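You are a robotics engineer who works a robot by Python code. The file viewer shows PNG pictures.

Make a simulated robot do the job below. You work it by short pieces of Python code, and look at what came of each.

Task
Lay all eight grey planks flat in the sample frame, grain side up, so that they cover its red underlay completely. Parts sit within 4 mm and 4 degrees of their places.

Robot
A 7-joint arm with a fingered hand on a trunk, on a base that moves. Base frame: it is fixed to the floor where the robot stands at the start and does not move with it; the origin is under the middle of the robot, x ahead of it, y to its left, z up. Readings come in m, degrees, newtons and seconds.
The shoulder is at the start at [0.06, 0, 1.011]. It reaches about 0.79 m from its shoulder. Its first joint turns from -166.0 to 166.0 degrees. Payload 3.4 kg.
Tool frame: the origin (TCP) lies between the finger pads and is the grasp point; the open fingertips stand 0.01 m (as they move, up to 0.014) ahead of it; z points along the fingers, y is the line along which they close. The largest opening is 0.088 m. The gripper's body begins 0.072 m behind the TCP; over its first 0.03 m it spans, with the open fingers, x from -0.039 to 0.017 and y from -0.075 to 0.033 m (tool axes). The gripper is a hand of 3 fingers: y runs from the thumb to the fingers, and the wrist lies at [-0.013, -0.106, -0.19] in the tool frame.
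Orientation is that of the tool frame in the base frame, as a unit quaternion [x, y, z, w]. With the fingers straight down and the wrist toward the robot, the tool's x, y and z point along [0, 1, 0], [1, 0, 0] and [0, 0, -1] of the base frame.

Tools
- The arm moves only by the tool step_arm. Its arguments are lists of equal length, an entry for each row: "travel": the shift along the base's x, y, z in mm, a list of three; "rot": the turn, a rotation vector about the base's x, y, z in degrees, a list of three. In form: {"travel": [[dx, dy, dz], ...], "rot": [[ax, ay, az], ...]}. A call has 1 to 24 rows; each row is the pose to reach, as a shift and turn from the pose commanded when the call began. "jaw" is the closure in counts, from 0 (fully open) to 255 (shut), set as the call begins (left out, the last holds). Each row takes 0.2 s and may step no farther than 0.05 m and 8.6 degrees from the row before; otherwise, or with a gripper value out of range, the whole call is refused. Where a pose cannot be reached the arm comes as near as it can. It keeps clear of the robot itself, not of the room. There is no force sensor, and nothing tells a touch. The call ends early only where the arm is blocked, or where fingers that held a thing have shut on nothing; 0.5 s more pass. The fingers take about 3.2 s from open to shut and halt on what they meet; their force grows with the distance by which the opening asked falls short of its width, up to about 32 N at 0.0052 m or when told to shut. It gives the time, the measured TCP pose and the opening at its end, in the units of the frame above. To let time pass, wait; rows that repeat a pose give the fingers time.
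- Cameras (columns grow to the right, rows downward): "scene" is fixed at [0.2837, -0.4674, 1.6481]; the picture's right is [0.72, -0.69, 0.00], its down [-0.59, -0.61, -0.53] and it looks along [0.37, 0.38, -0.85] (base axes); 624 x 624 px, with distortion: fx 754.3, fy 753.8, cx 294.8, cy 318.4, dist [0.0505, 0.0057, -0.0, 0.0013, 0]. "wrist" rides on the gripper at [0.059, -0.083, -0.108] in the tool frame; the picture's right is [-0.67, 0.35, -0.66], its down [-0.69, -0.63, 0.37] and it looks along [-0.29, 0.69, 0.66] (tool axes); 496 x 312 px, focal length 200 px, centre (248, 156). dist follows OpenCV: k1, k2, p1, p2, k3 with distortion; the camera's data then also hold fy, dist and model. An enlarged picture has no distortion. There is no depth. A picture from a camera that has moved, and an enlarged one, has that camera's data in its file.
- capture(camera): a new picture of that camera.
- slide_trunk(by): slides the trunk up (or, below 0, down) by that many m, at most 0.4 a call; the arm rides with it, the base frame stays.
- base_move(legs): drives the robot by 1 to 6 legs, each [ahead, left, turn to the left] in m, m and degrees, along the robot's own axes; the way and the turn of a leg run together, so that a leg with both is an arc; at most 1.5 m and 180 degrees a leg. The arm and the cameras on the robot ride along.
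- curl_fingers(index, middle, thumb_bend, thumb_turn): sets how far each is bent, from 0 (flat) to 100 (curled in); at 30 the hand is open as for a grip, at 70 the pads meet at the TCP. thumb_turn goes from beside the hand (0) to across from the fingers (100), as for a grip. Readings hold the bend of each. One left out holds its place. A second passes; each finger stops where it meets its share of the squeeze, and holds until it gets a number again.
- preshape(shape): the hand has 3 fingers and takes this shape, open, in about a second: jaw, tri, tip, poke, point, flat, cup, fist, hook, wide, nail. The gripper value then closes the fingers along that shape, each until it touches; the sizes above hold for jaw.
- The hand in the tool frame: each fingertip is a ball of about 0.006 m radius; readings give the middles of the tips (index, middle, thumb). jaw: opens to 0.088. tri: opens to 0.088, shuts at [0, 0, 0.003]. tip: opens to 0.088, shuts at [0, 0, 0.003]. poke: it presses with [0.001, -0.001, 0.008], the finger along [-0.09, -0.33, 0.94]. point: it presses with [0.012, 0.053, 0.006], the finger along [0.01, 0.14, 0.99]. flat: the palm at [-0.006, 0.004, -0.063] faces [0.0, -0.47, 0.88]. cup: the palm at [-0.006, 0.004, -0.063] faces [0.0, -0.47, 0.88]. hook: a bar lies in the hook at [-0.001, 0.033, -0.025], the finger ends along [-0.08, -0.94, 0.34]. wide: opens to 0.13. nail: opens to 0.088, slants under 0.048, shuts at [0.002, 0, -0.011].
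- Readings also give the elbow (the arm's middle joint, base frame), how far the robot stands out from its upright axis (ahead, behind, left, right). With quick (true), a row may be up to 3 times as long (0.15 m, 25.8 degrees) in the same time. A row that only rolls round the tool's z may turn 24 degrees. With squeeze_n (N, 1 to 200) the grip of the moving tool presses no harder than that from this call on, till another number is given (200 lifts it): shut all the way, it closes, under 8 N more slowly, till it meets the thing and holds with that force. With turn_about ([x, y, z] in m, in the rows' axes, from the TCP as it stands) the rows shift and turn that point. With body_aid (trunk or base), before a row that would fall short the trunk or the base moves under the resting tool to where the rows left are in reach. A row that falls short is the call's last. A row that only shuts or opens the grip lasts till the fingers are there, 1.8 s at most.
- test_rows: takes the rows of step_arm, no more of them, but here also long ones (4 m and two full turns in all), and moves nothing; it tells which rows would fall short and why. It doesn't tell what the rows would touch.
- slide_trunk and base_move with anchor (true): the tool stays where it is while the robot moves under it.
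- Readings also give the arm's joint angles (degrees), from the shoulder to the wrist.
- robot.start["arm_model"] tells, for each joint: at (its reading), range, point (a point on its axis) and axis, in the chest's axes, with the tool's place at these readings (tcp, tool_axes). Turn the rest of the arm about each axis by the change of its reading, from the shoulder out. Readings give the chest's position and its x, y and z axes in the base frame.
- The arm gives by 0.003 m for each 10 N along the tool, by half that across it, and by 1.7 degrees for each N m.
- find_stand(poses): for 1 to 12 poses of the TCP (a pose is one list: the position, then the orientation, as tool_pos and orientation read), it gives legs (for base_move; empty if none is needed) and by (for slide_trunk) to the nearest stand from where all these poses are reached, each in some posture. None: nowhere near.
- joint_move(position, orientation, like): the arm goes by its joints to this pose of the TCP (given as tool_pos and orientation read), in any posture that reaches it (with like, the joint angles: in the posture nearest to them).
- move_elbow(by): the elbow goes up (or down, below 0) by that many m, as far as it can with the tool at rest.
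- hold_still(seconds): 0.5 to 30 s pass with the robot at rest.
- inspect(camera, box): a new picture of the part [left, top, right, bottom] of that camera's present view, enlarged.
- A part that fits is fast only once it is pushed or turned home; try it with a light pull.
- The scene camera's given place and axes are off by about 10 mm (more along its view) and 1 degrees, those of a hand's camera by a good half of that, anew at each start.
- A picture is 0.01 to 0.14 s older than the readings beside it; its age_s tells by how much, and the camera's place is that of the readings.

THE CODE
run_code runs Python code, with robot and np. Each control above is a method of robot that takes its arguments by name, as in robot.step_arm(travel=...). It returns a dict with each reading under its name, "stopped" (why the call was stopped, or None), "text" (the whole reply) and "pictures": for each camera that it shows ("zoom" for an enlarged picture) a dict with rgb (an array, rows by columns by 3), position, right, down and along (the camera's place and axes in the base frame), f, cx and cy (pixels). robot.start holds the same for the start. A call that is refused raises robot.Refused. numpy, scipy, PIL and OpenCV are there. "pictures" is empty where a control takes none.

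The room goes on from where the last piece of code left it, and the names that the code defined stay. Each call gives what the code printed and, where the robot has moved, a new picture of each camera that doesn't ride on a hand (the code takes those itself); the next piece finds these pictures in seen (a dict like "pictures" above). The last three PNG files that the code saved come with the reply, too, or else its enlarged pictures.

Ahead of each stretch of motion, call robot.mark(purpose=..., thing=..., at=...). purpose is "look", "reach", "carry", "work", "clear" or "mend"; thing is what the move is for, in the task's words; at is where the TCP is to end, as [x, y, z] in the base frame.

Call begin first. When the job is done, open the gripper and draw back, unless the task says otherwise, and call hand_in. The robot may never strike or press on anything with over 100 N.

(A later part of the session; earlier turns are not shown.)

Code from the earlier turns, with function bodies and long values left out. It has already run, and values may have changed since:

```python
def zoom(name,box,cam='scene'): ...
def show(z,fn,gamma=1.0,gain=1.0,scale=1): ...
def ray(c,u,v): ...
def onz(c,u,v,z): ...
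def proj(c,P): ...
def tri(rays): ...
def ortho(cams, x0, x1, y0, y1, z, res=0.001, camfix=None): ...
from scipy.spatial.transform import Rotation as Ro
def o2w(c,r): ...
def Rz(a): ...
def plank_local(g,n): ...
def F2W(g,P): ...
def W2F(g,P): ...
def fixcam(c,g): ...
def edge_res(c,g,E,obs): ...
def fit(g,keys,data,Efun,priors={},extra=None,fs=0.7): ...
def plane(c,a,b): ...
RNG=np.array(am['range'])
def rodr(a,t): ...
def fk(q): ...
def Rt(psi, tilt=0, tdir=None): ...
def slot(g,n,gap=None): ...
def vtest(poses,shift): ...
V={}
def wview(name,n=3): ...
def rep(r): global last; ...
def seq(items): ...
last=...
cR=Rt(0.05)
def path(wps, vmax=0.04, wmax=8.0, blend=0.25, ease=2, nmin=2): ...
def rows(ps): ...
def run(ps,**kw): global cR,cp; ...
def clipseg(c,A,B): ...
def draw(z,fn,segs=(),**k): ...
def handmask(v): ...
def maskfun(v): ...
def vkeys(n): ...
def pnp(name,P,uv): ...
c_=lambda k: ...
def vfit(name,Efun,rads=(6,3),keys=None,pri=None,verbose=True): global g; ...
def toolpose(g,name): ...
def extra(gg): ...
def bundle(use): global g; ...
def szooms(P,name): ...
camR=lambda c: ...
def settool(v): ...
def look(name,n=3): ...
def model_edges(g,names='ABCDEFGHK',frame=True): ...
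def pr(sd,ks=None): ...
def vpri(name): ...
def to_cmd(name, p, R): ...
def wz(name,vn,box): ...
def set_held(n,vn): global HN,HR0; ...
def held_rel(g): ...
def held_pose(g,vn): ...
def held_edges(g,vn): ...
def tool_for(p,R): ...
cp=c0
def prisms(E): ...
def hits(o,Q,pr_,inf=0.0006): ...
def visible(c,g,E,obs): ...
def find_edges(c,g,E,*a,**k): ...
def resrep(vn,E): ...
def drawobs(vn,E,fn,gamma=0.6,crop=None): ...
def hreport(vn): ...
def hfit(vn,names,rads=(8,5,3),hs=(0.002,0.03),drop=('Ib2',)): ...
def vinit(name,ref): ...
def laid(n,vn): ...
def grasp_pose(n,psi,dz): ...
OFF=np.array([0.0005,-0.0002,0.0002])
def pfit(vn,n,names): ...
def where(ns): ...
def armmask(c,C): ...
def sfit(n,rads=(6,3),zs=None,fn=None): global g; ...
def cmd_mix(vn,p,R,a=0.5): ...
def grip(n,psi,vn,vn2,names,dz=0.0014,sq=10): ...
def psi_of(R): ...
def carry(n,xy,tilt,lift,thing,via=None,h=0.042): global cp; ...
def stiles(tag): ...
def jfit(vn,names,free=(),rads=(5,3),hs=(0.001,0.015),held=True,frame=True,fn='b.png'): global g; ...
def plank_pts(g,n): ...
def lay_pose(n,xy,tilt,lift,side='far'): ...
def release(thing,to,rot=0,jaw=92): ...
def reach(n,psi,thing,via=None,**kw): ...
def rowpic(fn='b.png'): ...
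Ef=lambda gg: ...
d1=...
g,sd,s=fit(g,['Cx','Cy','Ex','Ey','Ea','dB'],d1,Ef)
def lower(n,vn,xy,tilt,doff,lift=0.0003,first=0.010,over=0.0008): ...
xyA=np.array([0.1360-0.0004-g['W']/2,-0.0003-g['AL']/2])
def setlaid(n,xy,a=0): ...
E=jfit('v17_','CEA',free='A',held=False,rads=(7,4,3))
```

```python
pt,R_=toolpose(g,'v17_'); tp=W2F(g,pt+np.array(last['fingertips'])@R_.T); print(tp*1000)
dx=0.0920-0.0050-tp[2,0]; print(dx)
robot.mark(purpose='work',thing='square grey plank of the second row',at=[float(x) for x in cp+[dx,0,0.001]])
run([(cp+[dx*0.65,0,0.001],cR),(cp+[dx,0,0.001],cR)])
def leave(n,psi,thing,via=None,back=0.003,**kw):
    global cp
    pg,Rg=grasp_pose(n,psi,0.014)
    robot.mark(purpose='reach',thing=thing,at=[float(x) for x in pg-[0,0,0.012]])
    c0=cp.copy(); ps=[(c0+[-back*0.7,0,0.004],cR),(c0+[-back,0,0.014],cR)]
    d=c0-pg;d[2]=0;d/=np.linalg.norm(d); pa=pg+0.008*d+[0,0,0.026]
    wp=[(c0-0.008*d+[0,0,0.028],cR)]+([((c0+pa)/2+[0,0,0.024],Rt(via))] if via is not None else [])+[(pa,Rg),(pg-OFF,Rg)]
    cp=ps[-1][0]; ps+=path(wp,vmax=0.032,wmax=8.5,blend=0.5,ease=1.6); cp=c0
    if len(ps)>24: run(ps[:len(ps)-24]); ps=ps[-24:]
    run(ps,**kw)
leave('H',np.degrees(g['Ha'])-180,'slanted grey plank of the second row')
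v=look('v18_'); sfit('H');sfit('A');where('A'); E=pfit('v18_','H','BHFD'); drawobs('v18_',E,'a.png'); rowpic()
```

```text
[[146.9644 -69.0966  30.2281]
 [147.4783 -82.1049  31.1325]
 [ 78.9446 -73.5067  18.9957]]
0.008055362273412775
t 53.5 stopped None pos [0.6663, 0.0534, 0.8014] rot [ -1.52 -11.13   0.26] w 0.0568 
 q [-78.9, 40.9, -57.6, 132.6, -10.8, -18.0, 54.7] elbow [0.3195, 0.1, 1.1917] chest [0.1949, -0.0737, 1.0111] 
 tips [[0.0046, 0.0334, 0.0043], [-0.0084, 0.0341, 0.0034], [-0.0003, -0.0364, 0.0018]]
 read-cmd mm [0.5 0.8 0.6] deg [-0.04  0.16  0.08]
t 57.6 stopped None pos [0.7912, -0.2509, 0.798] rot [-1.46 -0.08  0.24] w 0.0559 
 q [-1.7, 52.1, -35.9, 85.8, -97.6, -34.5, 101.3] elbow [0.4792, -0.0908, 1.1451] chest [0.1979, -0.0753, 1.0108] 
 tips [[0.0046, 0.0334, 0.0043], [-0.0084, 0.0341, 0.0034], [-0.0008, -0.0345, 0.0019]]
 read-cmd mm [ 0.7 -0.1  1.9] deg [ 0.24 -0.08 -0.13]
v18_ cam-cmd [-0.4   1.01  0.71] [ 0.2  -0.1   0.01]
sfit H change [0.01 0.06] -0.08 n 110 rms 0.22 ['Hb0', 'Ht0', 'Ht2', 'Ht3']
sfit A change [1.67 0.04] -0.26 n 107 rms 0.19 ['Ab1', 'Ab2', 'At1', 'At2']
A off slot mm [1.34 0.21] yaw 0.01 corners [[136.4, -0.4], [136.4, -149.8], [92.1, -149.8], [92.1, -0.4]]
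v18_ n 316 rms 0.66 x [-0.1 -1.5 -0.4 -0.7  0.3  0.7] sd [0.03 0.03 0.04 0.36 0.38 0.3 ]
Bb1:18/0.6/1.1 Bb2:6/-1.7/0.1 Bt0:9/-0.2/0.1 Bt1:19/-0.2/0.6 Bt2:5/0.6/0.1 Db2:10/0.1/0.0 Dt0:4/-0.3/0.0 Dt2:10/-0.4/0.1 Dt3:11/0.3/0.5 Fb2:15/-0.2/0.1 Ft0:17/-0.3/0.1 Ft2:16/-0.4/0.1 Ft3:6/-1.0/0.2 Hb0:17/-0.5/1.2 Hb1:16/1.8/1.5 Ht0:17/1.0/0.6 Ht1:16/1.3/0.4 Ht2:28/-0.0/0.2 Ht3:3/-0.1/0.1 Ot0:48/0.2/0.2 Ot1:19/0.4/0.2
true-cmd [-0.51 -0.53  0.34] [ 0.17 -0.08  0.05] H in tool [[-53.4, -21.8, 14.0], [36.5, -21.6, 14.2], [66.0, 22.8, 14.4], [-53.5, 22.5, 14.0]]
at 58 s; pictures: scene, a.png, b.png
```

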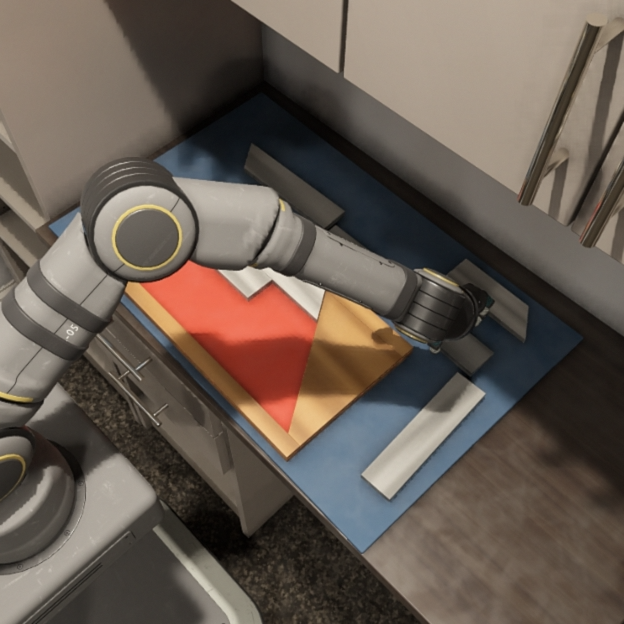

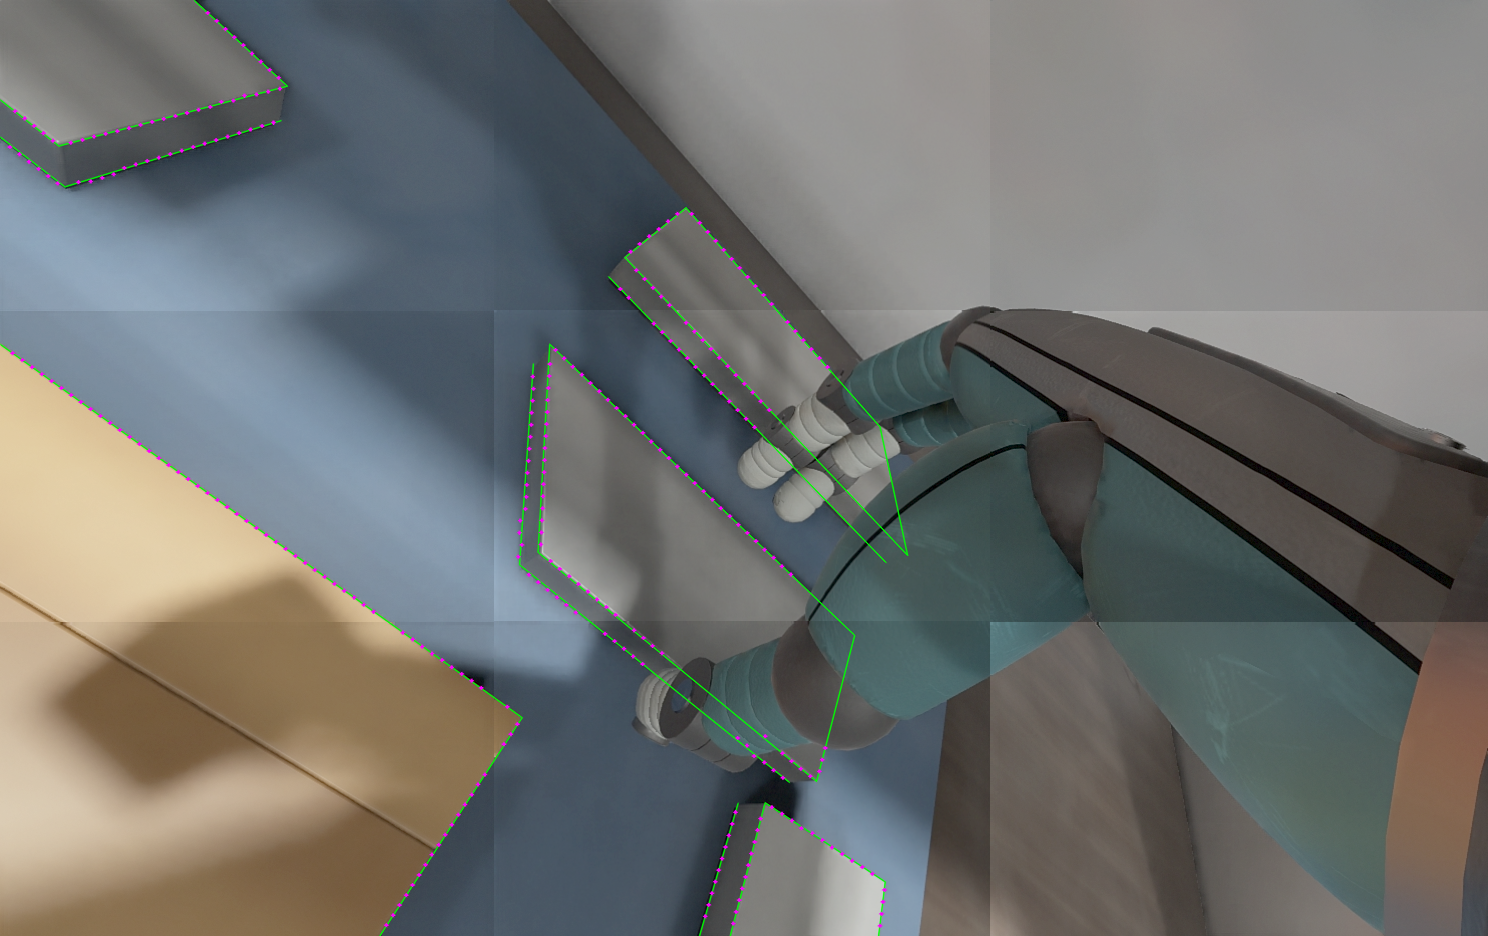

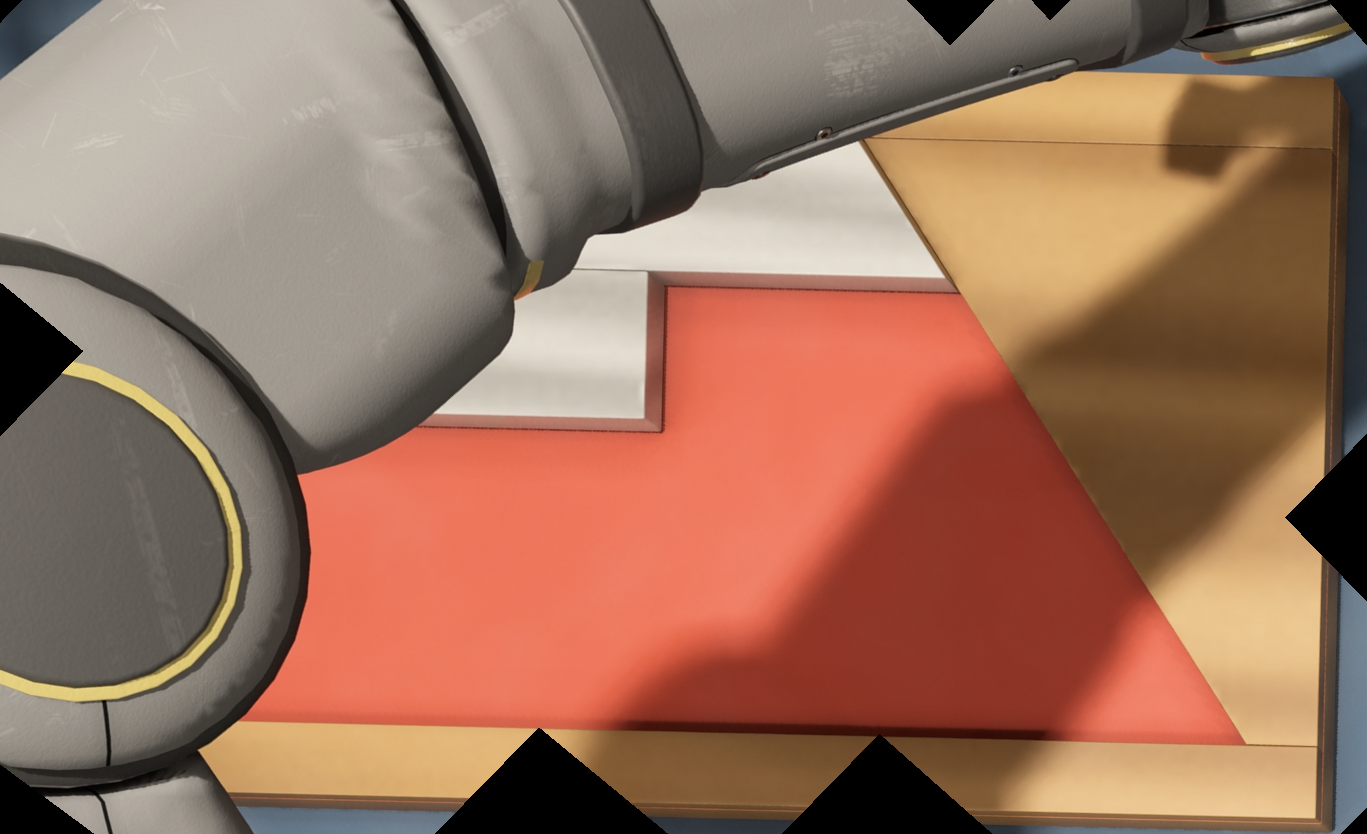

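```python
b=F2W(g,slot(g,'H'))
for sg in (1,-1):
    ps=[(cp-[0,0,0.012],cR)]+[(cp+(b-cp)*t+[0,0,0.03],Rt(-1.3+sg*180*t,11*max(0,2*t-1))) for t in np.linspace(0,1,21)]+[(b+[0,0,0.005],Rt(179,11))]
    print(sg,robot.test_rows(**rows(ps))['text'])
def ik_track(q,ps):
    q=np.array(q,float); o=np.array(last['chest position']); out=[]
    for p,R in ps:
        for it in range(30):
            pf,Rf,pts,axs=fk(q); e=np.r_[p-o-pf,0.2*Ro.from_matrix(R@Rf.T).as_rotvec()]
            if np.linalg.norm(e)<1e-4: break
            J=np.vstack([np.cross(axs,pf-pts).T,0.2*axs.T]); dq=np.degrees(J.T@np.linalg.solve(J@J.T+1e-5*np.eye(6),e)); q=np.clip(q+dq*min(1,4/np.abs(dq).max()),RNG[:,0],RNG[:,1])
        out.append(np.r_[q,np.linalg.norm(e)*1000,(pts[3]+o)*100])
    return np.array(out)
for sg in (1,-1):
    ps=[(cp+(b-cp)*t+[0,0,0.03],Rt(-1.3+sg*180*t,11*max(0,2*t-1))) for t in np.linspace(0,1,41)]
    print(ik_track(last['joint angles'],ps)[::5].round(0))
```

```text
1 every row is in reach
fingertips at the last pose, as now bent (base frame): [[0.622, -0.081, 0.788], [0.622, -0.067, 0.789], [0.688, -0.077, 0.803]]
-1 would fall short: row 8, 9, 10, 11, 12, 13, 14, 15, 16, 17, 18, 19, 20, 21, 22, 23 (row 8: joint 7 at its end (1 is at the shoulder); short by 0.01 m and 8.0 degrees; another posture of the arm reaches the last pose; with body_aid the robot looks for a place from which the rows are in reach)
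fingertips at the last pose, as now bent (base frame): [[0.622, -0.081, 0.788], [0.622, -0.067, 0.789], [0.688, -0.077, 0.803]]
[[  -4.   49.  -39.   86. -102.  -36.  106.    0.   47.   -8.  116.]
 [   2.   48.  -34.   85. -104.  -49.   86.    0.   47.  -10.  116.]
 [   5.   50.  -31.   81. -109.  -62.   71.    0.   47.  -11.  116.]
 [   7.   53.  -29.   74. -117.  -75.   59.    0.   48.  -12.  115.]
 [   6.   56.  -27.   68. -125.  -85.   47.    0.   49.  -12.  113.]
 [   3.   55.  -26.   68. -133.  -90.   32.    0.   49.  -10.  113.]
 [  -3.   53.  -25.   71. -143.  -91.   17.    0.   49.   -8.  114.]
 [ -10.   48.  -24.   77. -153.  -88.    3.    0.   47.   -5.  116.]
 [ -19.   43.  -25.   87. -164.  -81.   -8.    0.   45.   -2.  118.]]
[[  -4.   49.  -39.   86. -102.  -36.  106.    0.   47.   -8.  116.]
 [ -20.   47.  -48.   97. -107.  -23.  134.    0.   46.   -3.  117.]
 [ -44.   69.  -75.  100. -105.  -36.  172.    4.   46.    7.  110.]
 [ -49.  102. -100.   97.  -95.  -67.  172.  118.   45.   10.   96.]
 [ -44.  113. -115.   89.  -94.  -89.  172.  208.   46.    7.   92.]
 [ -37.  117. -125.   82.  -93. -106.  172.  283.   47.    5.   91.]
 [ -32.  116. -129.   76.  -94. -115.  172.  354.   48.    3.   92.]
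 [ -15.  104. -128.   40.  -99. -115.  172.  472.   51.   -3.   97.]
 [  -5.   97. -123.   16. -100. -115.  171.  590.   52.   -9.  100.]]
at 58 s; pictures: scene
```

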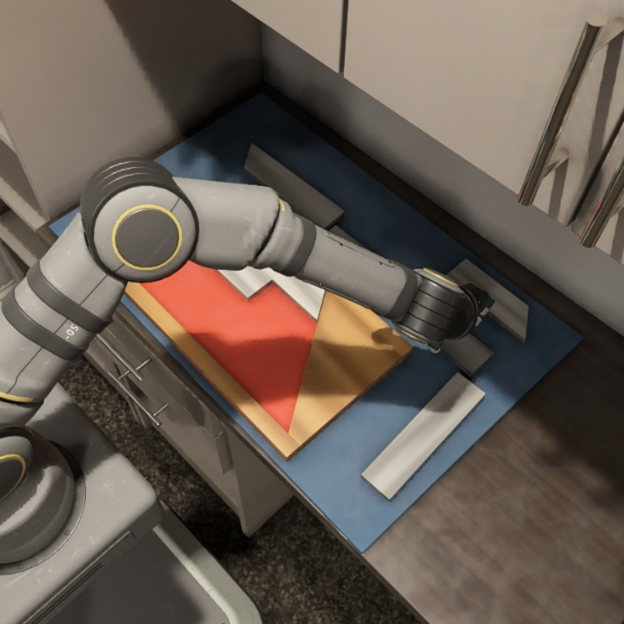

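```python
setlaid('E',[g['H']-g['W']/2-0.0001,-0.0702-g['EL']/2]); setlaid('C',[g['H']-g['W']/2-0.0001,-0.0006-g['CL']/2])
OFF=np.array([0.0001,0.0,0.0001])
grip('H',np.degrees(g['Ha'])-180,'v18_','v19_','BHFD')
assert 0.033<last['width']<0.047 and g['h2']<0.003
xyH=np.array([0.1364-g['W']/2,-0.1498-g['HL']/2])
carry('H',xyH+[-0.005,-0.002],11,0.013,'slanted grey plank of the second row',via=88)
v=look('v20_'); hfit('v20_','CEAB',rads=(12,7,4)); E=jfit('v20_','CEA'); drawobs('v20_',E,'a.png')
```

```text
t 58.6 stopped None pos [0.7917, -0.2506, 0.7844] rot [-1.3   0.16 -0.16] w 0.0559 
 q [-1.3, 53.9, -35.0, 84.9, -96.5, -33.5, 100.3] elbow [0.4853, -0.0881, 1.1401] chest [0.198, -0.0753, 1.0108] 
 tips [[0.0046, 0.0334, 0.0043], [-0.0084, 0.0341, 0.0034], [-0.0008, -0.0345, 0.0019]]
 read-cmd mm [0.5 0.1 0.9] deg [-0.04  0.11  0.14]
t 60.1 stopped None pos [0.7917, -0.2505, 0.7843] rot [-1.3   0.25 -0.24] w 0.0394 
 q [-1.3, 53.9, -35.1, 84.9, -96.6, -33.5, 100.4] elbow [0.4853, -0.0881, 1.1401] chest [0.198, -0.0753, 1.0108] 
 tips [[0.0043, 0.0251, 0.0028], [-0.0084, 0.0256, 0.0032], [-0.0004, -0.0273, 0.0029]]
 read-cmd mm [0.5 0.2 0.8] deg [-0.12  0.19  0.14]
v19_ cam-cmd [0.15 0.72 0.42] [-0.19  0.16  0.17]
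v19_ n 313 rms 0.48 x [   0.3   -0.6   -0.     0.4    0.3    0.3  790.6 -252.9 3100.3] sd [0.03 0.03 0.04 0.37 0.37 0.32 0.06 0.08 1.24]
Bb1:20/0.3/0.1 Bb2:4/-2.0/0.0 Bt0:3/-0.2/0.3 Bt1:21/-0.6/0.8 Bt2:4/0.6/0.1 Db2:10/0.6/0.1 Dt0:3/-0.9/0.1 Dt2:9/0.1/0.1 Dt3:11/0.4/0.4 Fb2:17/0.0/0.1 Ft0:19/-0.5/0.1 Ft2:18/-0.2/0.1 Ft3:6/-0.8/0.1 Hb0:18/-0.4/1.1 Hb1:17/0.2/0.8 Ht0:18/0.9/0.5 Ht1:17/-0.1/0.7 Ht2:18/-0.0/0.3 Ht3:3/-0.0/0.2 Ot0:53/-0.1/0.2 Ot1:18/0.2/0.2
H in tool [[-54.2, -24.2, 2.0], [35.8, -22.4, 1.5], [64.4, 22.5, 1.2], [-55.0, 20.1, 1.8]] true-cmd [0.48 0.08 0.42]
t 61.4 stopped None pos [0.7888, -0.2483, 0.8115] rot [-1.3   0.25 -0.24] w 0.0386 
 q [-3.5, 50.4, -37.7, 86.4, -100.3, -35.1, 104.2] elbow [0.4772, -0.084, 1.1561] chest [0.1979, -0.0753, 1.0108] 
 tips [[0.0049, 0.0255, 0.004], [-0.0086, 0.0248, 0.003], [-0.0004, -0.0273, 0.0029]]
 read-cmd mm [-0.  -0.4 -0.4] deg [-0.12  0.19  0.14]
t 66.6 stopped None pos [0.6468, -0.0806, 0.8143] rot [179.61 -11.53   0.12] w 0.0386 
 q [-34.6, 50.7, -47.9, 89.0, -148.4, -83.2, -21.2] elbow [0.4501, 0.0297, 1.1576] chest [0.1979, -0.0749, 1.0109] 
 tips [[0.005, 0.0248, 0.0027], [-0.0085, 0.0256, 0.0029], [-0.0008, -0.0274, 0.002]]
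 read-cmd mm [ 0.1 -0.4  1.6] deg [ 0.13 -0.3  -0.16]
v20_ cam-cmd [-0.45  0.99  0.81] [ 0.03 -0.23  0.14]
v20_ n 412 rms 0.57 x [ -0.1  -1.1   0.4   0.2   1.   -1.5  -2.8  -1.2   1.7  12.7  10.7 -37.7] sd [0.03 0.03 0.03 0.22 0.36 0.27 0.07 0.14 0.19 3.69 3.43 2.53]
Ab1:3/-0.5/0.1 At1:3/0.8/0.1 At2:20/-0.5/0.2 At3:1/-0.3/0.0 Et0:5/-0.5/0.2 Et1:12/0.4/0.7 Et2:26/-0.5/0.4 Hb0:16/-1.2/0.7 Hb1:17/-0.3/0.5 Ht0:17/0.3/0.8 Ht1:18/0.2/0.3 Ht2:18/-0.1/0.3 Ht3:3/0.7/0.3 Ib3:16/0.3/0.1 It1:57/-0.1/0.4 It2:35/0.3/0.1 It3:17/0.5/0.0 Ot0:23/-0.5/0.5 Ot1:42/0.2/0.1 Ot2:34/-0.2/0.1 Ot3:17/-0.0/0.1
held: centre-slot [-6.38 -0.74 19.79] yaw,pitch(y),roll(x) [  2.25 -11.91  -1.  ] 
 bottom corners [[128.3, -150.6, 23.7], [131.5, -240.5, 25.2], [89.3, -271.7, 16.6], [85.0, -152.3, 14.5]]
 tips [[81.4, -212.0, 23.3], [80.3, -198.5, 23.0], [132.3, -205.2, 34.3]] true-cmd [-0.6  -0.07  1.26] [ 0.05 -0.18  0.05]
rms 0.43 frame change [np.float64(0.04), np.float64(0.02), np.float64(-0.02)]
Ab1:3/-0.3/0.1 At1:3/0.7/0.0 At2:21/-0.5/0.1 At3:1/-0.3/0.0 Et0:5/-0.8/0.2 Et1:13/0.7/0.7 Et2:25/-0.3/0.4 Hb0:16/-0.7/0.5 Hb1:17/-0.7/0.5 Ht0:16/0.7/0.5 Ht1:18/-0.1/0.2 Ht2:19/-0.0/0.3 Ht3:3/1.8/0.3 Ib3:16/0.3/0.1 It1:58/0.1/0.3 It2:35/0.3/0.1 It3:17/0.5/0.0 Ot0:24/-0.7/0.5 Ot1:42/0.1/0.2 Ot2:34/-0.2/0.1 Ot3:17/-0.0/0.1
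Ab2:63/-0.1/0.9 At2:63/-0.3/0.2 At3:24/0.8/0.2 Ct0:24/0.1/0.0 Ct3:13/0.6/0.1 Eb2:1/1.0/0.0 Et0:18/-0.1/0.2 Et1:32/-0.0/0.4 Et2:2/0.7/0.0 Hb1:21/-0.2/0.2 Ht0:21/0.8/0.7 Ht1:24/1.1/0.3 Ht2:51/0.5/1.0 Ht3:5/2.1/1.5 Ib3:31/-0.2/0.2 It1:111/-0.0/0.5 It2:108/-0.6/0.4 It3:31/0.1/0.1 Ot0:96/-0.2/0.2 Ot1:80/-0.3/0.3 Ot2:92/0.1/0.3 Ot3:69/-0.2/0.2
held: centre-slot [-6.18 -0.59 20.18] yaw,pitch(y),roll(x) [  2.42 -11.89  -1.15] 
 bottom corners [[128.4, -150.4, 23.9], [131.8, -240.3, 25.7], [89.6, -271.7, 17.1], [85.1, -152.3, 14.8]]
 tips [[81.4, -212.0, 23.3], [80.3, -198.5, 23.0], [132.3, -205.1, 34.4]] true-cmd [-0.56 -0.02  1.28] [ 0.04 -0.18  0.06]
at 67 s; pictures: scene, b.png, a.png
```

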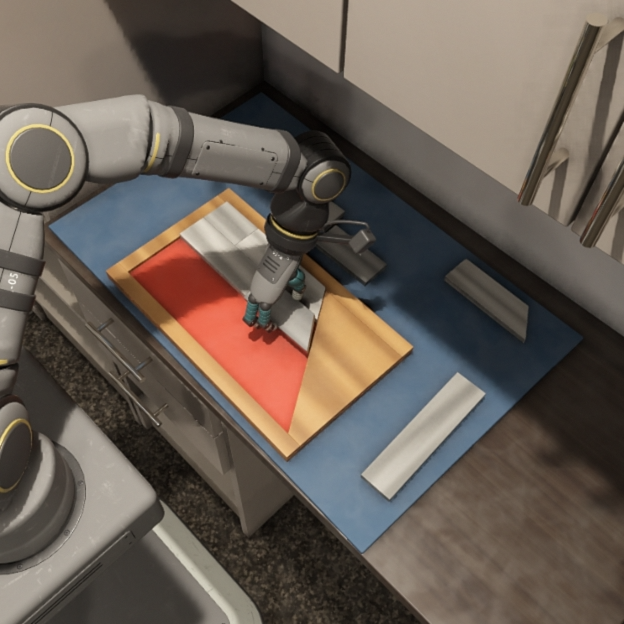

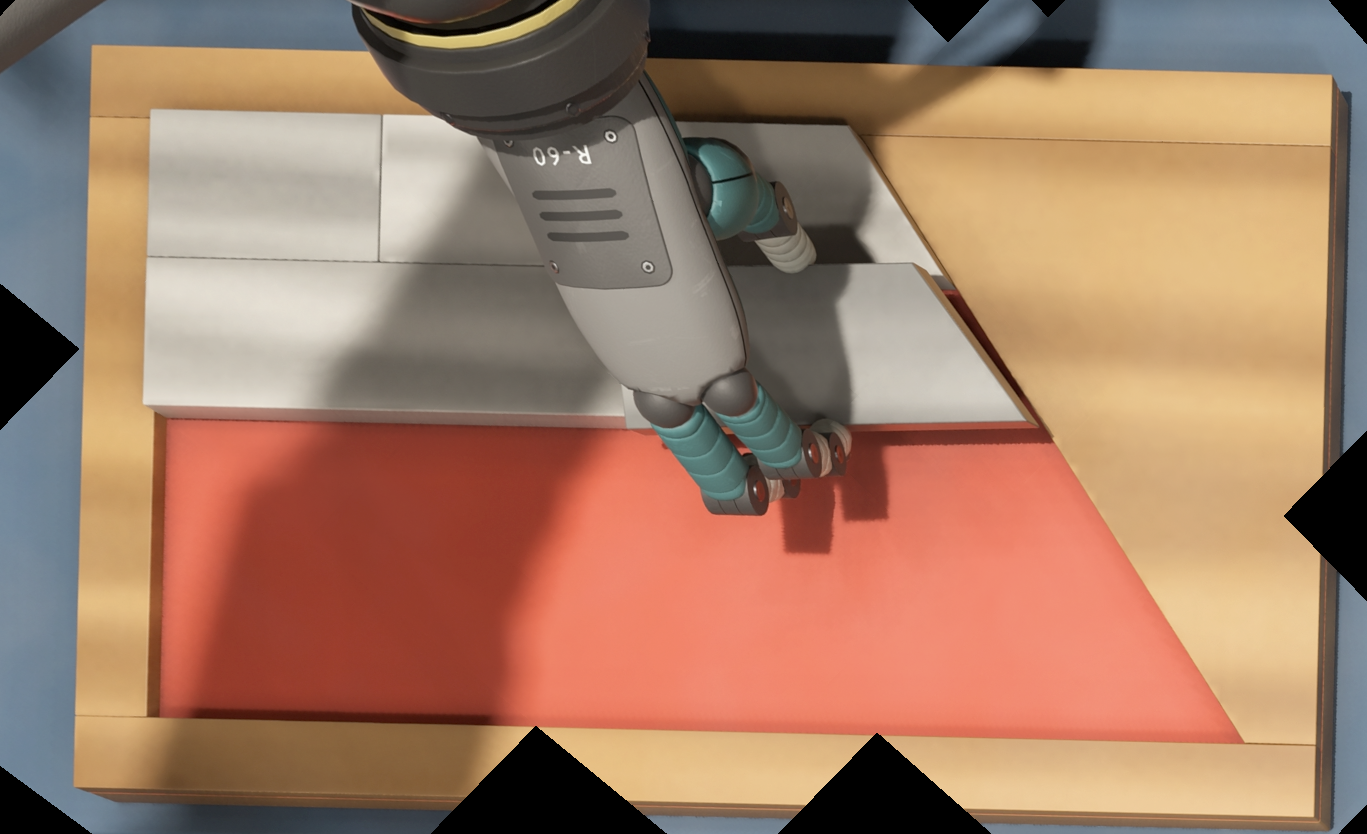

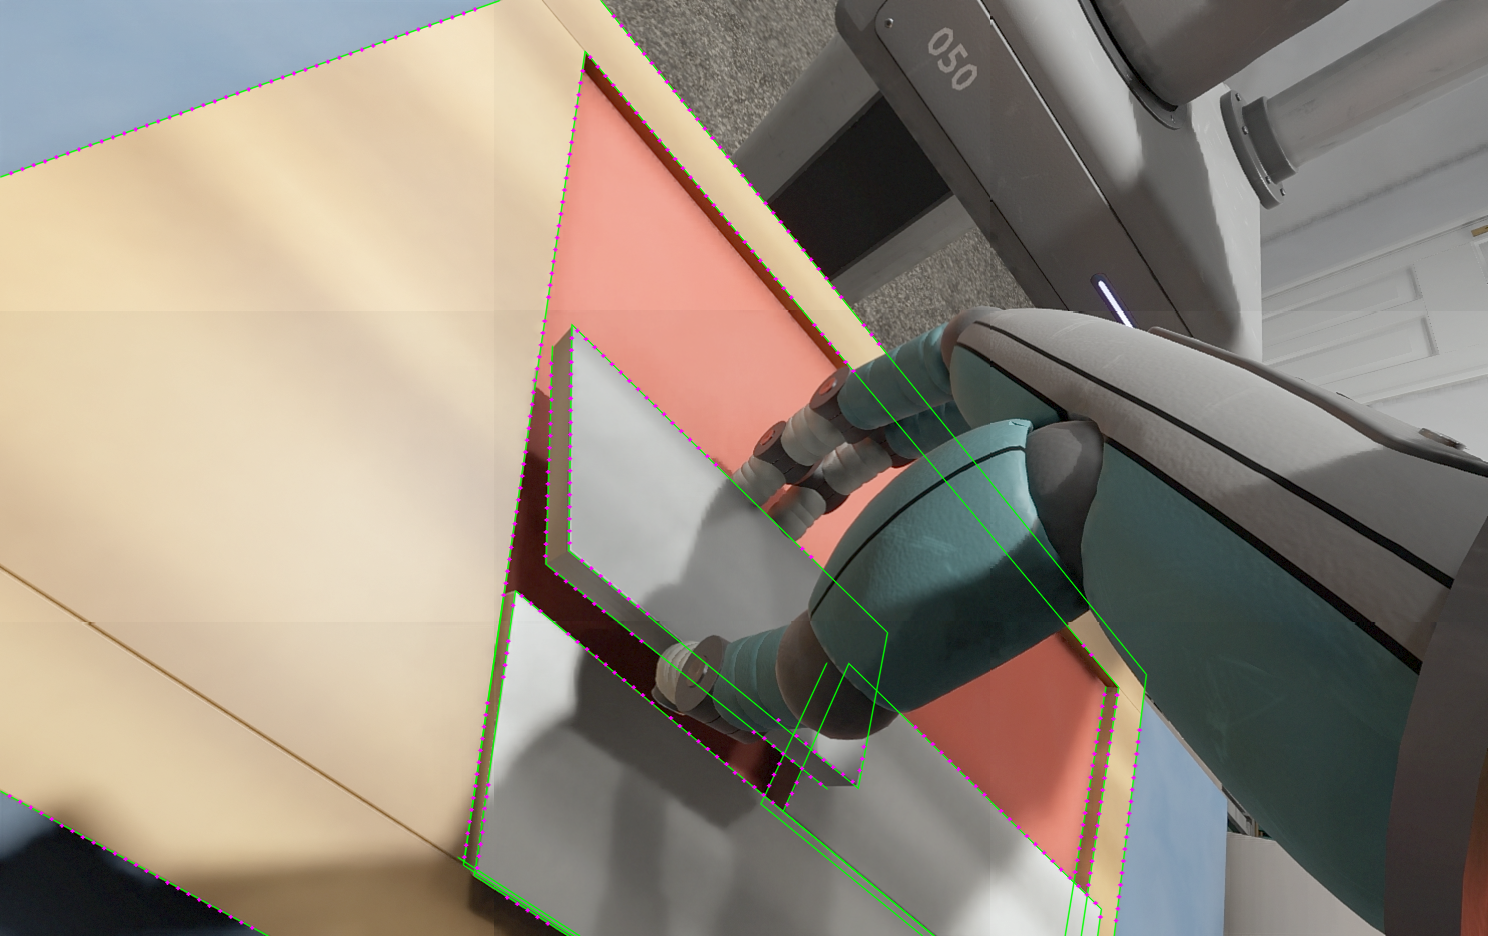

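```python
lower('H','v20_',xyH+[-0.0022,-0.0010],11,[-0.0033,-0.0011],first=0.0115,over=0.0004)
v=look('v21_'); vinit('v21_','v20_'); hfit('v21_','CEAB',hs=(0.0005,0.02)); E=jfit('v21_','CEA')
```

```text
t 68.2 stopped None pos [0.6508, -0.0788, 0.7998] rot [177.61 -10.4    0.6 ] w 0.0385 
 q [-32.2, 53.6, -46.3, 86.6, -146.3, -83.9, -20.3] elbow [0.4586, 0.0227, 1.1442] chest [0.1978, -0.0749, 1.0109] 
 tips [[0.005, 0.0248, 0.0027], [-0.0085, 0.0256, 0.0029], [-0.0005, -0.0281, 0.0031]]
 read-cmd mm [0.9 1.  1.1] deg [-0.16  0.01  0.07]
v21_ cam-cmd [0.81 0.29 1.11] [-0.17  0.05  0.13]
v21_ n 390 rms 0.69 x [ -2.   -0.2  -0.7   0.9   0.8  -0.7  -2.3  -1.5   1.4   4.7  27.5 -16.9] sd [0.02 0.03 0.03 0.21 0.36 0.29 0.07 0.09 0.12 4.03 3.32 2.58]
At1:1/0.8/0.0 At2:19/-0.4/0.1 At3:3/-0.3/0.1 Et0:5/-1.0/0.2 Et1:24/0.2/0.7 Et2:19/-0.1/0.5 Hb0:16/-0.2/0.7 Hb1:17/-0.8/0.9 Ht0:17/1.0/0.9 Ht1:18/-0.1/0.3 Ht2:18/-0.2/0.2 Ht3:3/1.2/0.3 Ib3:13/0.4/0.1 It1:70/0.1/0.3 It2:36/0.4/0.1 It3:13/0.4/0.1 Ot0:16/-0.3/0.1 Ot1:23/-0.1/0.2 Ot2:32/-0.3/0.1 Ot3:15/-0.1/0.1
held: centre-slot [-3.54 -0.68  5.23] yaw,pitch(y),roll(x) [ -1.29 -10.34  -0.76] 
 bottom corners [[134.2, -152.0, 8.7], [131.9, -241.9, 9.9], [87.6, -270.5, 2.3], [90.6, -151.0, 0.7]]
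 tips [[83.6, -210.4, 8.8], [83.1, -196.9, 8.7], [135.9, -206.0, 18.0]] true-cmd [-1.2   0.1   0.39] [-0.12  0.1   0.1 ]
rms 0.49 frame change [np.float64(0.0), np.float64(-0.0), np.float64(-0.01)]
At1:1/0.8/0.0 At2:19/-0.2/0.2 At3:3/-0.4/0.1 Et0:5/-1.0/0.3 Et1:24/0.3/0.7 Et2:20/-0.2/0.8 Hb0:16/-0.5/0.6 Hb1:17/-0.6/0.8 Ht0:17/1.1/0.7 Ht1:18/-0.1/0.1 Ht2:18/-0.0/0.3 Ht3:3/0.1/0.2 Ib3:13/0.3/0.1 It1:70/0.2/0.3 It2:36/0.3/0.1 It3:13/0.6/0.0 Ot0:16/-0.4/0.2 Ot1:23/-0.0/0.2 Ot2:32/-0.2/0.2 Ot3:15/-0.2/0.1
Ab2:65/-0.1/0.7 At1:2/-0.2/0.1 At2:65/-0.3/0.2 At3:24/0.8/0.2 Ct0:24/0.1/0.0 Ct3:13/0.6/0.1 Et0:22/0.0/0.1 Et1:32/-0.0/0.6 Et2:22/1.0/0.7 Hb1:17/-0.2/0.9 Ht0:24/0.5/0.8 Ht1:19/0.6/0.1 Ht2:48/0.5/1.3 Ht3:6/0.2/0.4 Ib3:31/-0.2/0.2 It1:111/0.0/0.7 It2:108/-0.6/0.4 It3:31/0.1/0.1 Ot0:94/-0.2/0.2 Ot1:80/-0.3/0.3 Ot2:92/0.0/0.3 Ot3:64/-0.2/0.2
held: centre-slot [-3.66 -0.77  5.01] yaw,pitch(y),roll(x) [ -1.47 -10.42  -0.75] 
 bottom corners [[134.2, -152.1, 8.5], [131.7, -242.0, 9.7], [87.3, -270.5, 2.0], [90.7, -151.0, 0.5]]
 tips [[83.6, -210.4, 8.8], [83.1, -196.9, 8.7], [135.8, -206.0, 18.0]] true-cmd [-1.21  0.1   0.39] [-0.12  0.09  0.09]
at 68 s; pictures: scene, b.png
```

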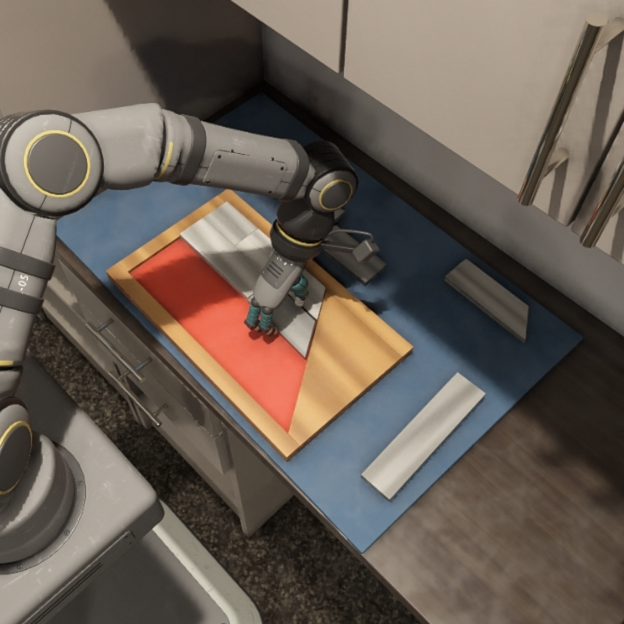

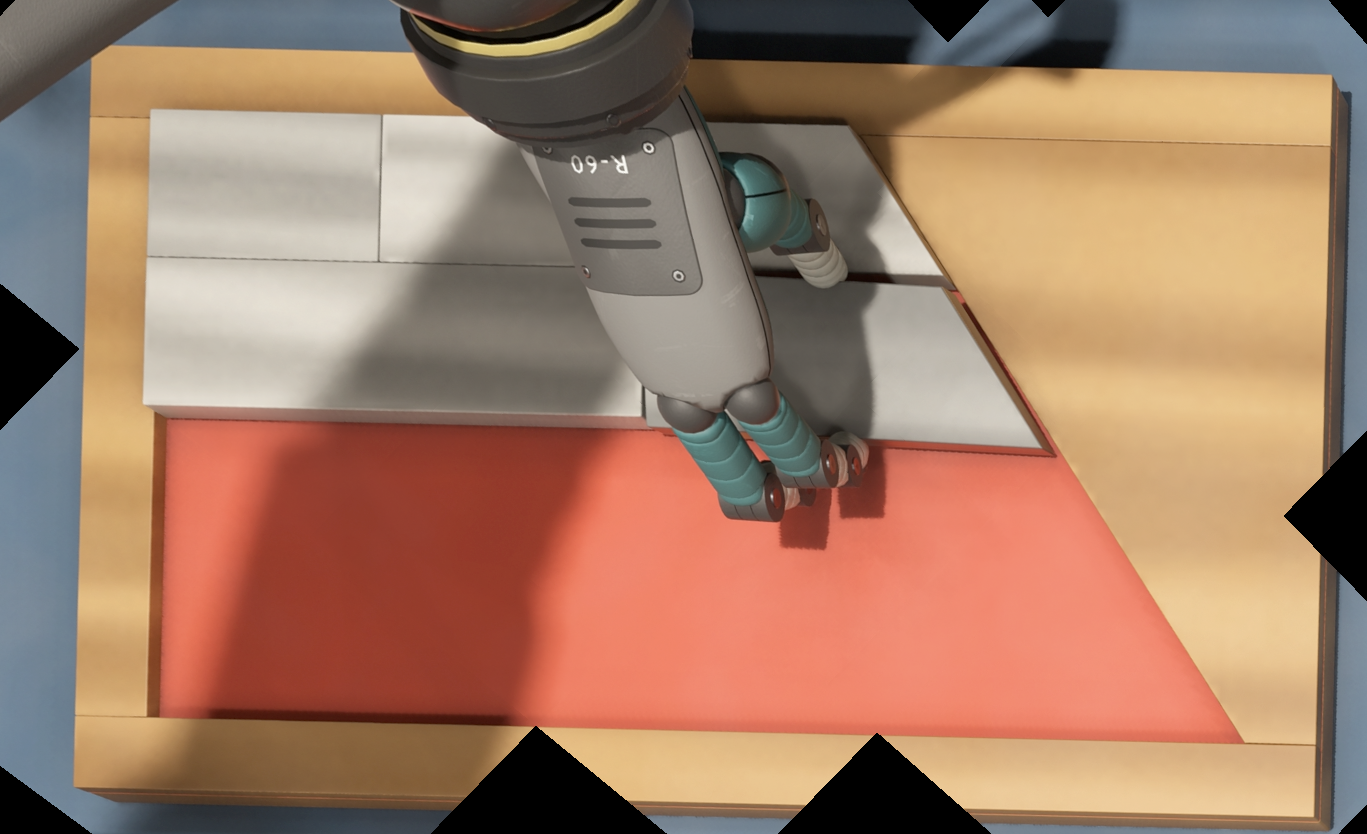

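```python
def letgo(n,vn,vn2,names,thing,jaw=92):
    p,R=held_pose(g,vn); piv=p+R@[-g['W']/2,0,-g['T']]; a=np.arctan2(-R[0,1],R[1,1]); c=piv+Rz(a)@[g['W']/2,0,0]
    g[n+'x'],g[n+'y']=c[:2]; g[n+'a']=a; g[n+'in']=True
    robot.mark(purpose='clear',thing=thing,at=[float(x) for x in cp])
    run([(cp,cR)],jaw=jaw)
    look(vn2); vinit(vn2,vn); E=jfit(vn2,names+n,free=n,held=False,rads=(8,5,3)); drawobs(vn2,E,'a.png')
    pt,R_=toolpose(g,vn2); tp=W2F(g,pt+np.array(last['fingertips'])@R_.T)-[0,0,g['hU']]; print(tp*1000); return tp
tp=letgo('H','v21_','v22_','CEA','slanted grey plank of the second row')
```

```text
t 69.4 stopped None pos [0.6509, -0.0786, 0.7998] rot [177.61 -10.4    0.6 ] w 0.0561 
 q [-32.2, 53.6, -46.3, 86.6, -146.3, -83.9, -20.3] elbow [0.4586, 0.0227, 1.1442] chest [0.1979, -0.0749, 1.0109] 
 tips [[0.0045, 0.0339, 0.004], [-0.0093, 0.0346, 0.0028], [-0.0005, -0.0343, 0.0024]]
 read-cmd mm [1.  1.2 1.1] deg [-0.16  0.01  0.07]
v22_ cam-cmd [0.95 0.43 1.11] [-0.15  0.02  0.14]
rms 0.49 frame change [np.float64(0.01), np.float64(0.0), np.float64(-0.02)]
At1:5/0.6/0.1 At2:19/-0.3/0.2 At3:3/-0.2/0.0 Et0:5/-1.1/0.2 Et1:24/0.2/0.6 Et2:18/-0.2/0.4 Hb0:4/0.1/0.0 Hb1:7/-1.1/0.1 Ht0:16/2.1/1.2 Ht1:19/0.3/0.3 Ht2:25/-0.1/0.2 Ht3:4/2.0/0.1 Ib3:13/0.3/0.1 It1:70/0.1/0.3 It2:36/0.5/0.1 It3:13/0.6/0.0 Ot0:16/-0.9/0.2 Ot1:23/-0.0/0.1 Ot2:33/-0.3/0.1 Ot3:15/-0.2/0.1
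Ab2:65/-0.1/0.8 At2:65/-0.3/0.2 At3:24/0.8/0.2 Ct0:24/0.1/0.1 Ct3:13/0.6/0.1 Et0:22/0.0/0.1 Et1:32/-0.0/0.6 Et2:24/0.2/0.2 Hb2:50/-1.1/1.2 Ht0:26/0.3/0.3 Ht1:17/0.0/0.4 Ht2:58/0.6/0.9 Ht3:3/-2.2/0.1 Ib3:31/0.0/0.2 It1:111/0.0/0.6 It2:108/-0.5/0.4 It3:31/0.1/0.1 Ot0:94/-0.0/0.2 Ot1:80/-0.2/0.3 Ot2:92/-0.0/0.3 Ot3:64/-0.2/0.2
H off slot mm [-1.61 -0.38] yaw -1.71 corners [[135.0, -151.7], [132.3, -241.6], [87.1, -269.8], [90.7, -150.4]]
[[  75.1871 -209.5521    5.8789]
 [  74.5087 -195.7617    7.1958]
 [ 142.0731 -205.9035   19.7264]]
at 69 s; pictures: scene, b.png, a.png
```

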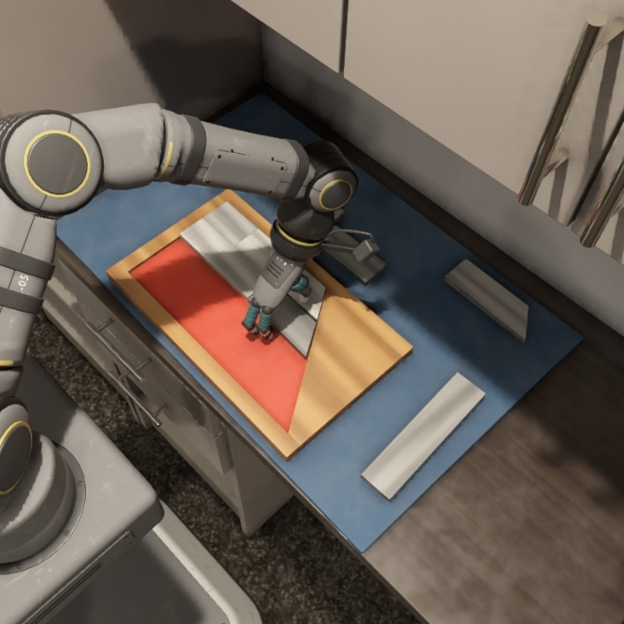

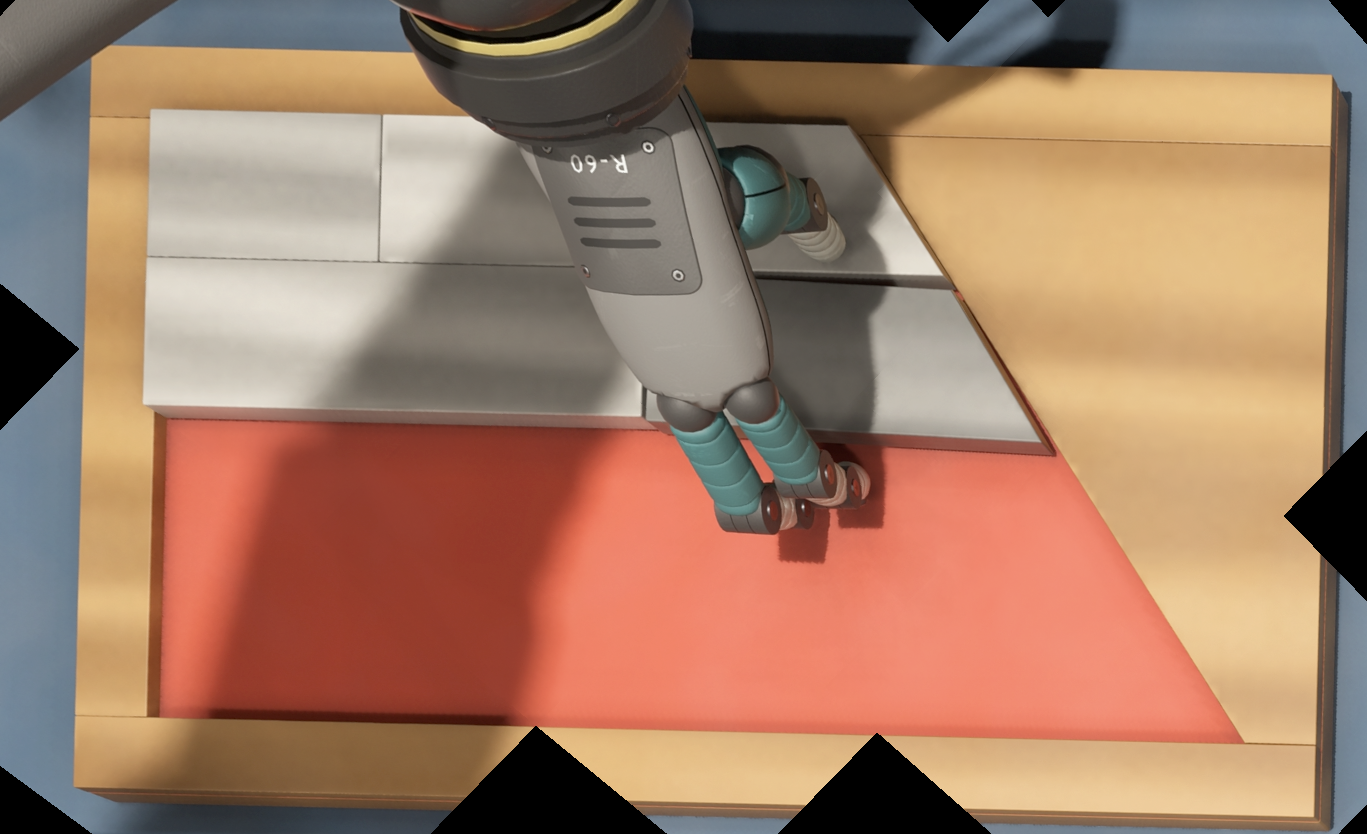

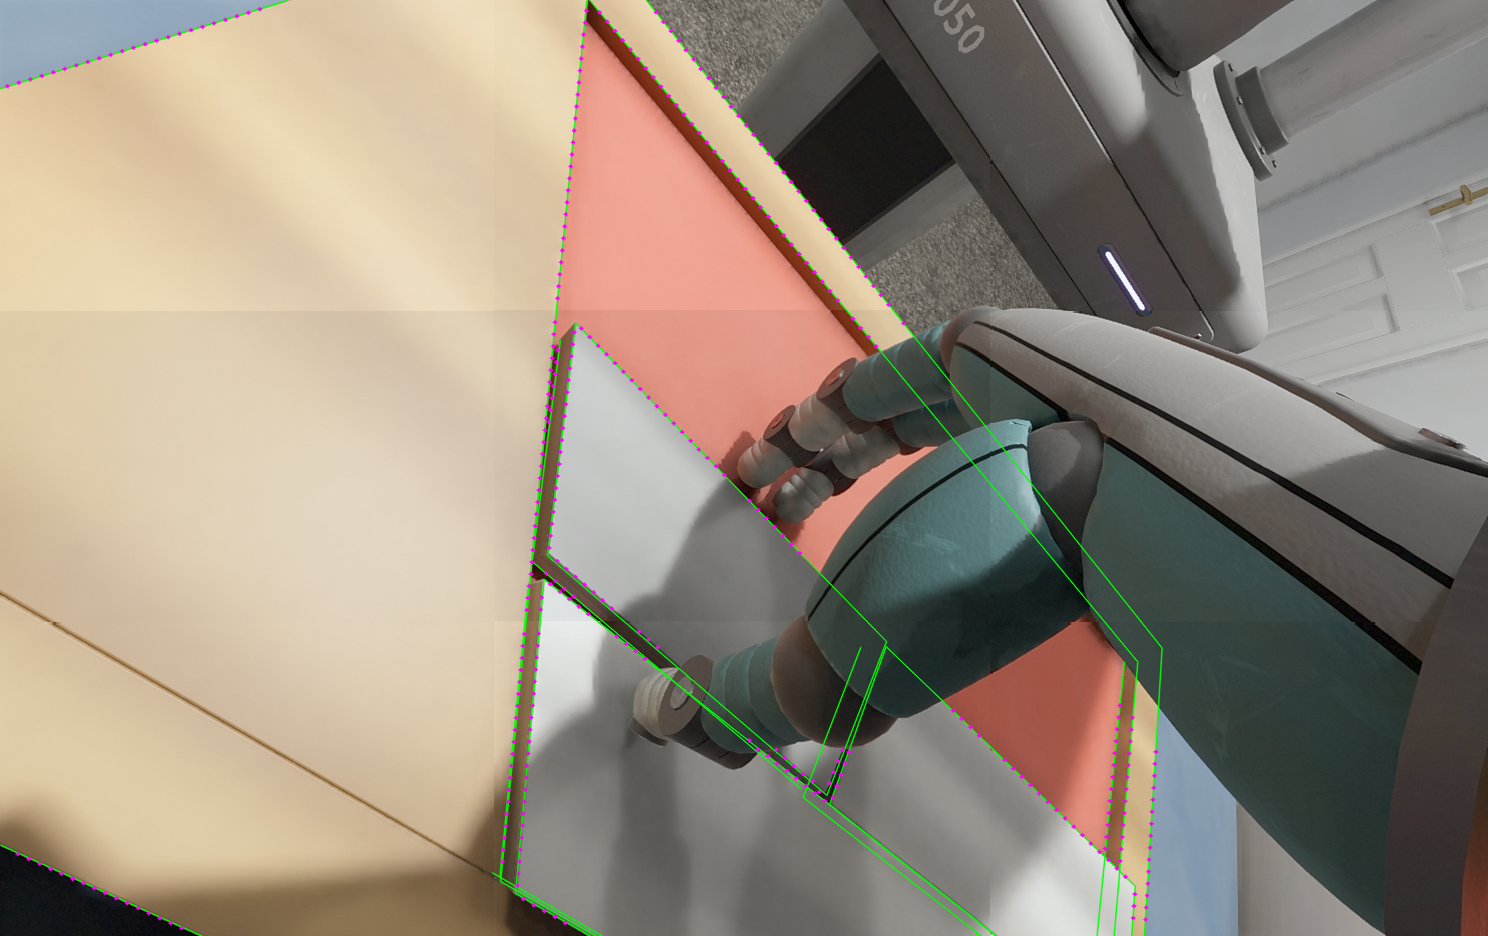

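```python
def push(thing,steps):
    ps=[(cp+Rz(g['fa'])@np.array(s),cR) for s in steps]
    robot.mark(purpose='work',thing=thing,at=[float(x) for x in ps[-1][0]]); run(ps)
push('slanted grey plank of the second row',[[0.005,0,0.001],[0.009,0.0002,0.0012],[0.0118,0.0013,0.0012]])
leave('B',np.degrees(g['Ba']),'square grey plank of the third row',via=89)
setlaid('H',xyH+[0,-0.0003])
v=look('v23_'); sfit('B');sfit('H');where('H'); E=pfit('v23_','B','BGF'); drawobs('v23_',E,'a.png'); rowpic()
```

```text
t 70.6 stopped None pos [0.6611, -0.0782, 0.7993] rot [177.61 -10.4    0.6 ] w 0.0566 
 q [-30.7, 55.4, -45.8, 82.6, -145.9, -85.7, -19.5] elbow [0.4666, 0.02, 1.1401] chest [0.1977, -0.0749, 1.0109] 
 tips [[0.0048, 0.0354, 0.004], [-0.0092, 0.0352, 0.0025], [-0.0003, -0.0342, 0.003]]
 read-cmd mm [-0.6  0.6 -0.6] deg [-0.16  0.01  0.07]
t 71.5 stopped None pos [0.6583, -0.0774, 0.8138] rot [177.46 -10.41   0.75] w 0.0566 
 q [-31.7, 53.2, -46.7, 83.9, -146.8, -86.6, -19.4] elbow [0.4572, 0.0194, 1.1484] chest [0.1979, -0.0749, 1.0109] 
 tips [[0.0048, 0.0338, 0.0034], [-0.0091, 0.0333, 0.0031], [-0.0003, -0.0342, 0.003]]
 read-cmd mm [-0.4  1.4 -0.1] deg [ 0.02  0.   -0.07]
t 76.8 stopped None pos [0.7959, -0.0606, 0.7986] rot [ 0.65 -0.   -0.32] w 0.057 
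 q [-39.5, 54.9, -52.5, 96.3, -88.0, -30.0, 115.9] elbow [0.4487, 0.0469, 1.1418] chest [0.1978, -0.0748, 1.0106] 
 tips [[0.0048, 0.0338, 0.0034], [-0.0091, 0.0333, 0.0031], [-0.0003, -0.0342, 0.003]]
 read-cmd mm [0.5 0.6 2.4] deg [-0.32 -0.    0.02]
v23_ cam-cmd [0.6  0.77 1.43] [-0.34  0.07  0.07]
sfit B change [ 0.03 -0.07] -0.02 n 151 rms 0.44 ['Bb1', 'Bb2', 'Bt0', 'Bt1', 'Bt2']
sfit H change [-0.1   0.26] -0.01 n 149 rms 0.77 ['Hb2', 'Ht1', 'Ht2']
H off slot mm [1.24 0.77] yaw -0.01 corners [[136.3, -149.8], [136.3, -239.8], [92.0, -269.3], [92.0, -149.8]]
v23_ n 401 rms 0.62 x [-0.2 -0.3 -0.5 -0.1  0.4 -0.1] sd [0.03 0.07 0.06 0.32 0.47 0.28]
Bb2:17/-1.2/0.8 Bt0:22/-0.2/0.2 Bt1:3/-0.6/0.0 Bt2:20/0.3/0.6 Bt3:12/-2.6/1.1 Fb2:17/-0.2/0.1 Ft0:6/-0.2/0.0 Ft1:10/-0.7/0.1 Ft2:19/-0.5/0.1 Gb0:50/0.1/0.1 Gt0:47/-0.1/0.1 Gt2:33/-0.3/0.2 Gt3:10/0.1/0.3 It0:50/-4.1/0.5 Ot0:79/0.3/0.3
true-cmd [0.43 0.45 0.93] [-0.34  0.09  0.06] B in tool [[47.7, 21.4, 14.5], [-51.6, 21.3, 15.1], [-51.5, -23.0, 15.2], [47.7, -22.9, 14.6]]
at 77 s; pictures: scene, a.png, b.png
```

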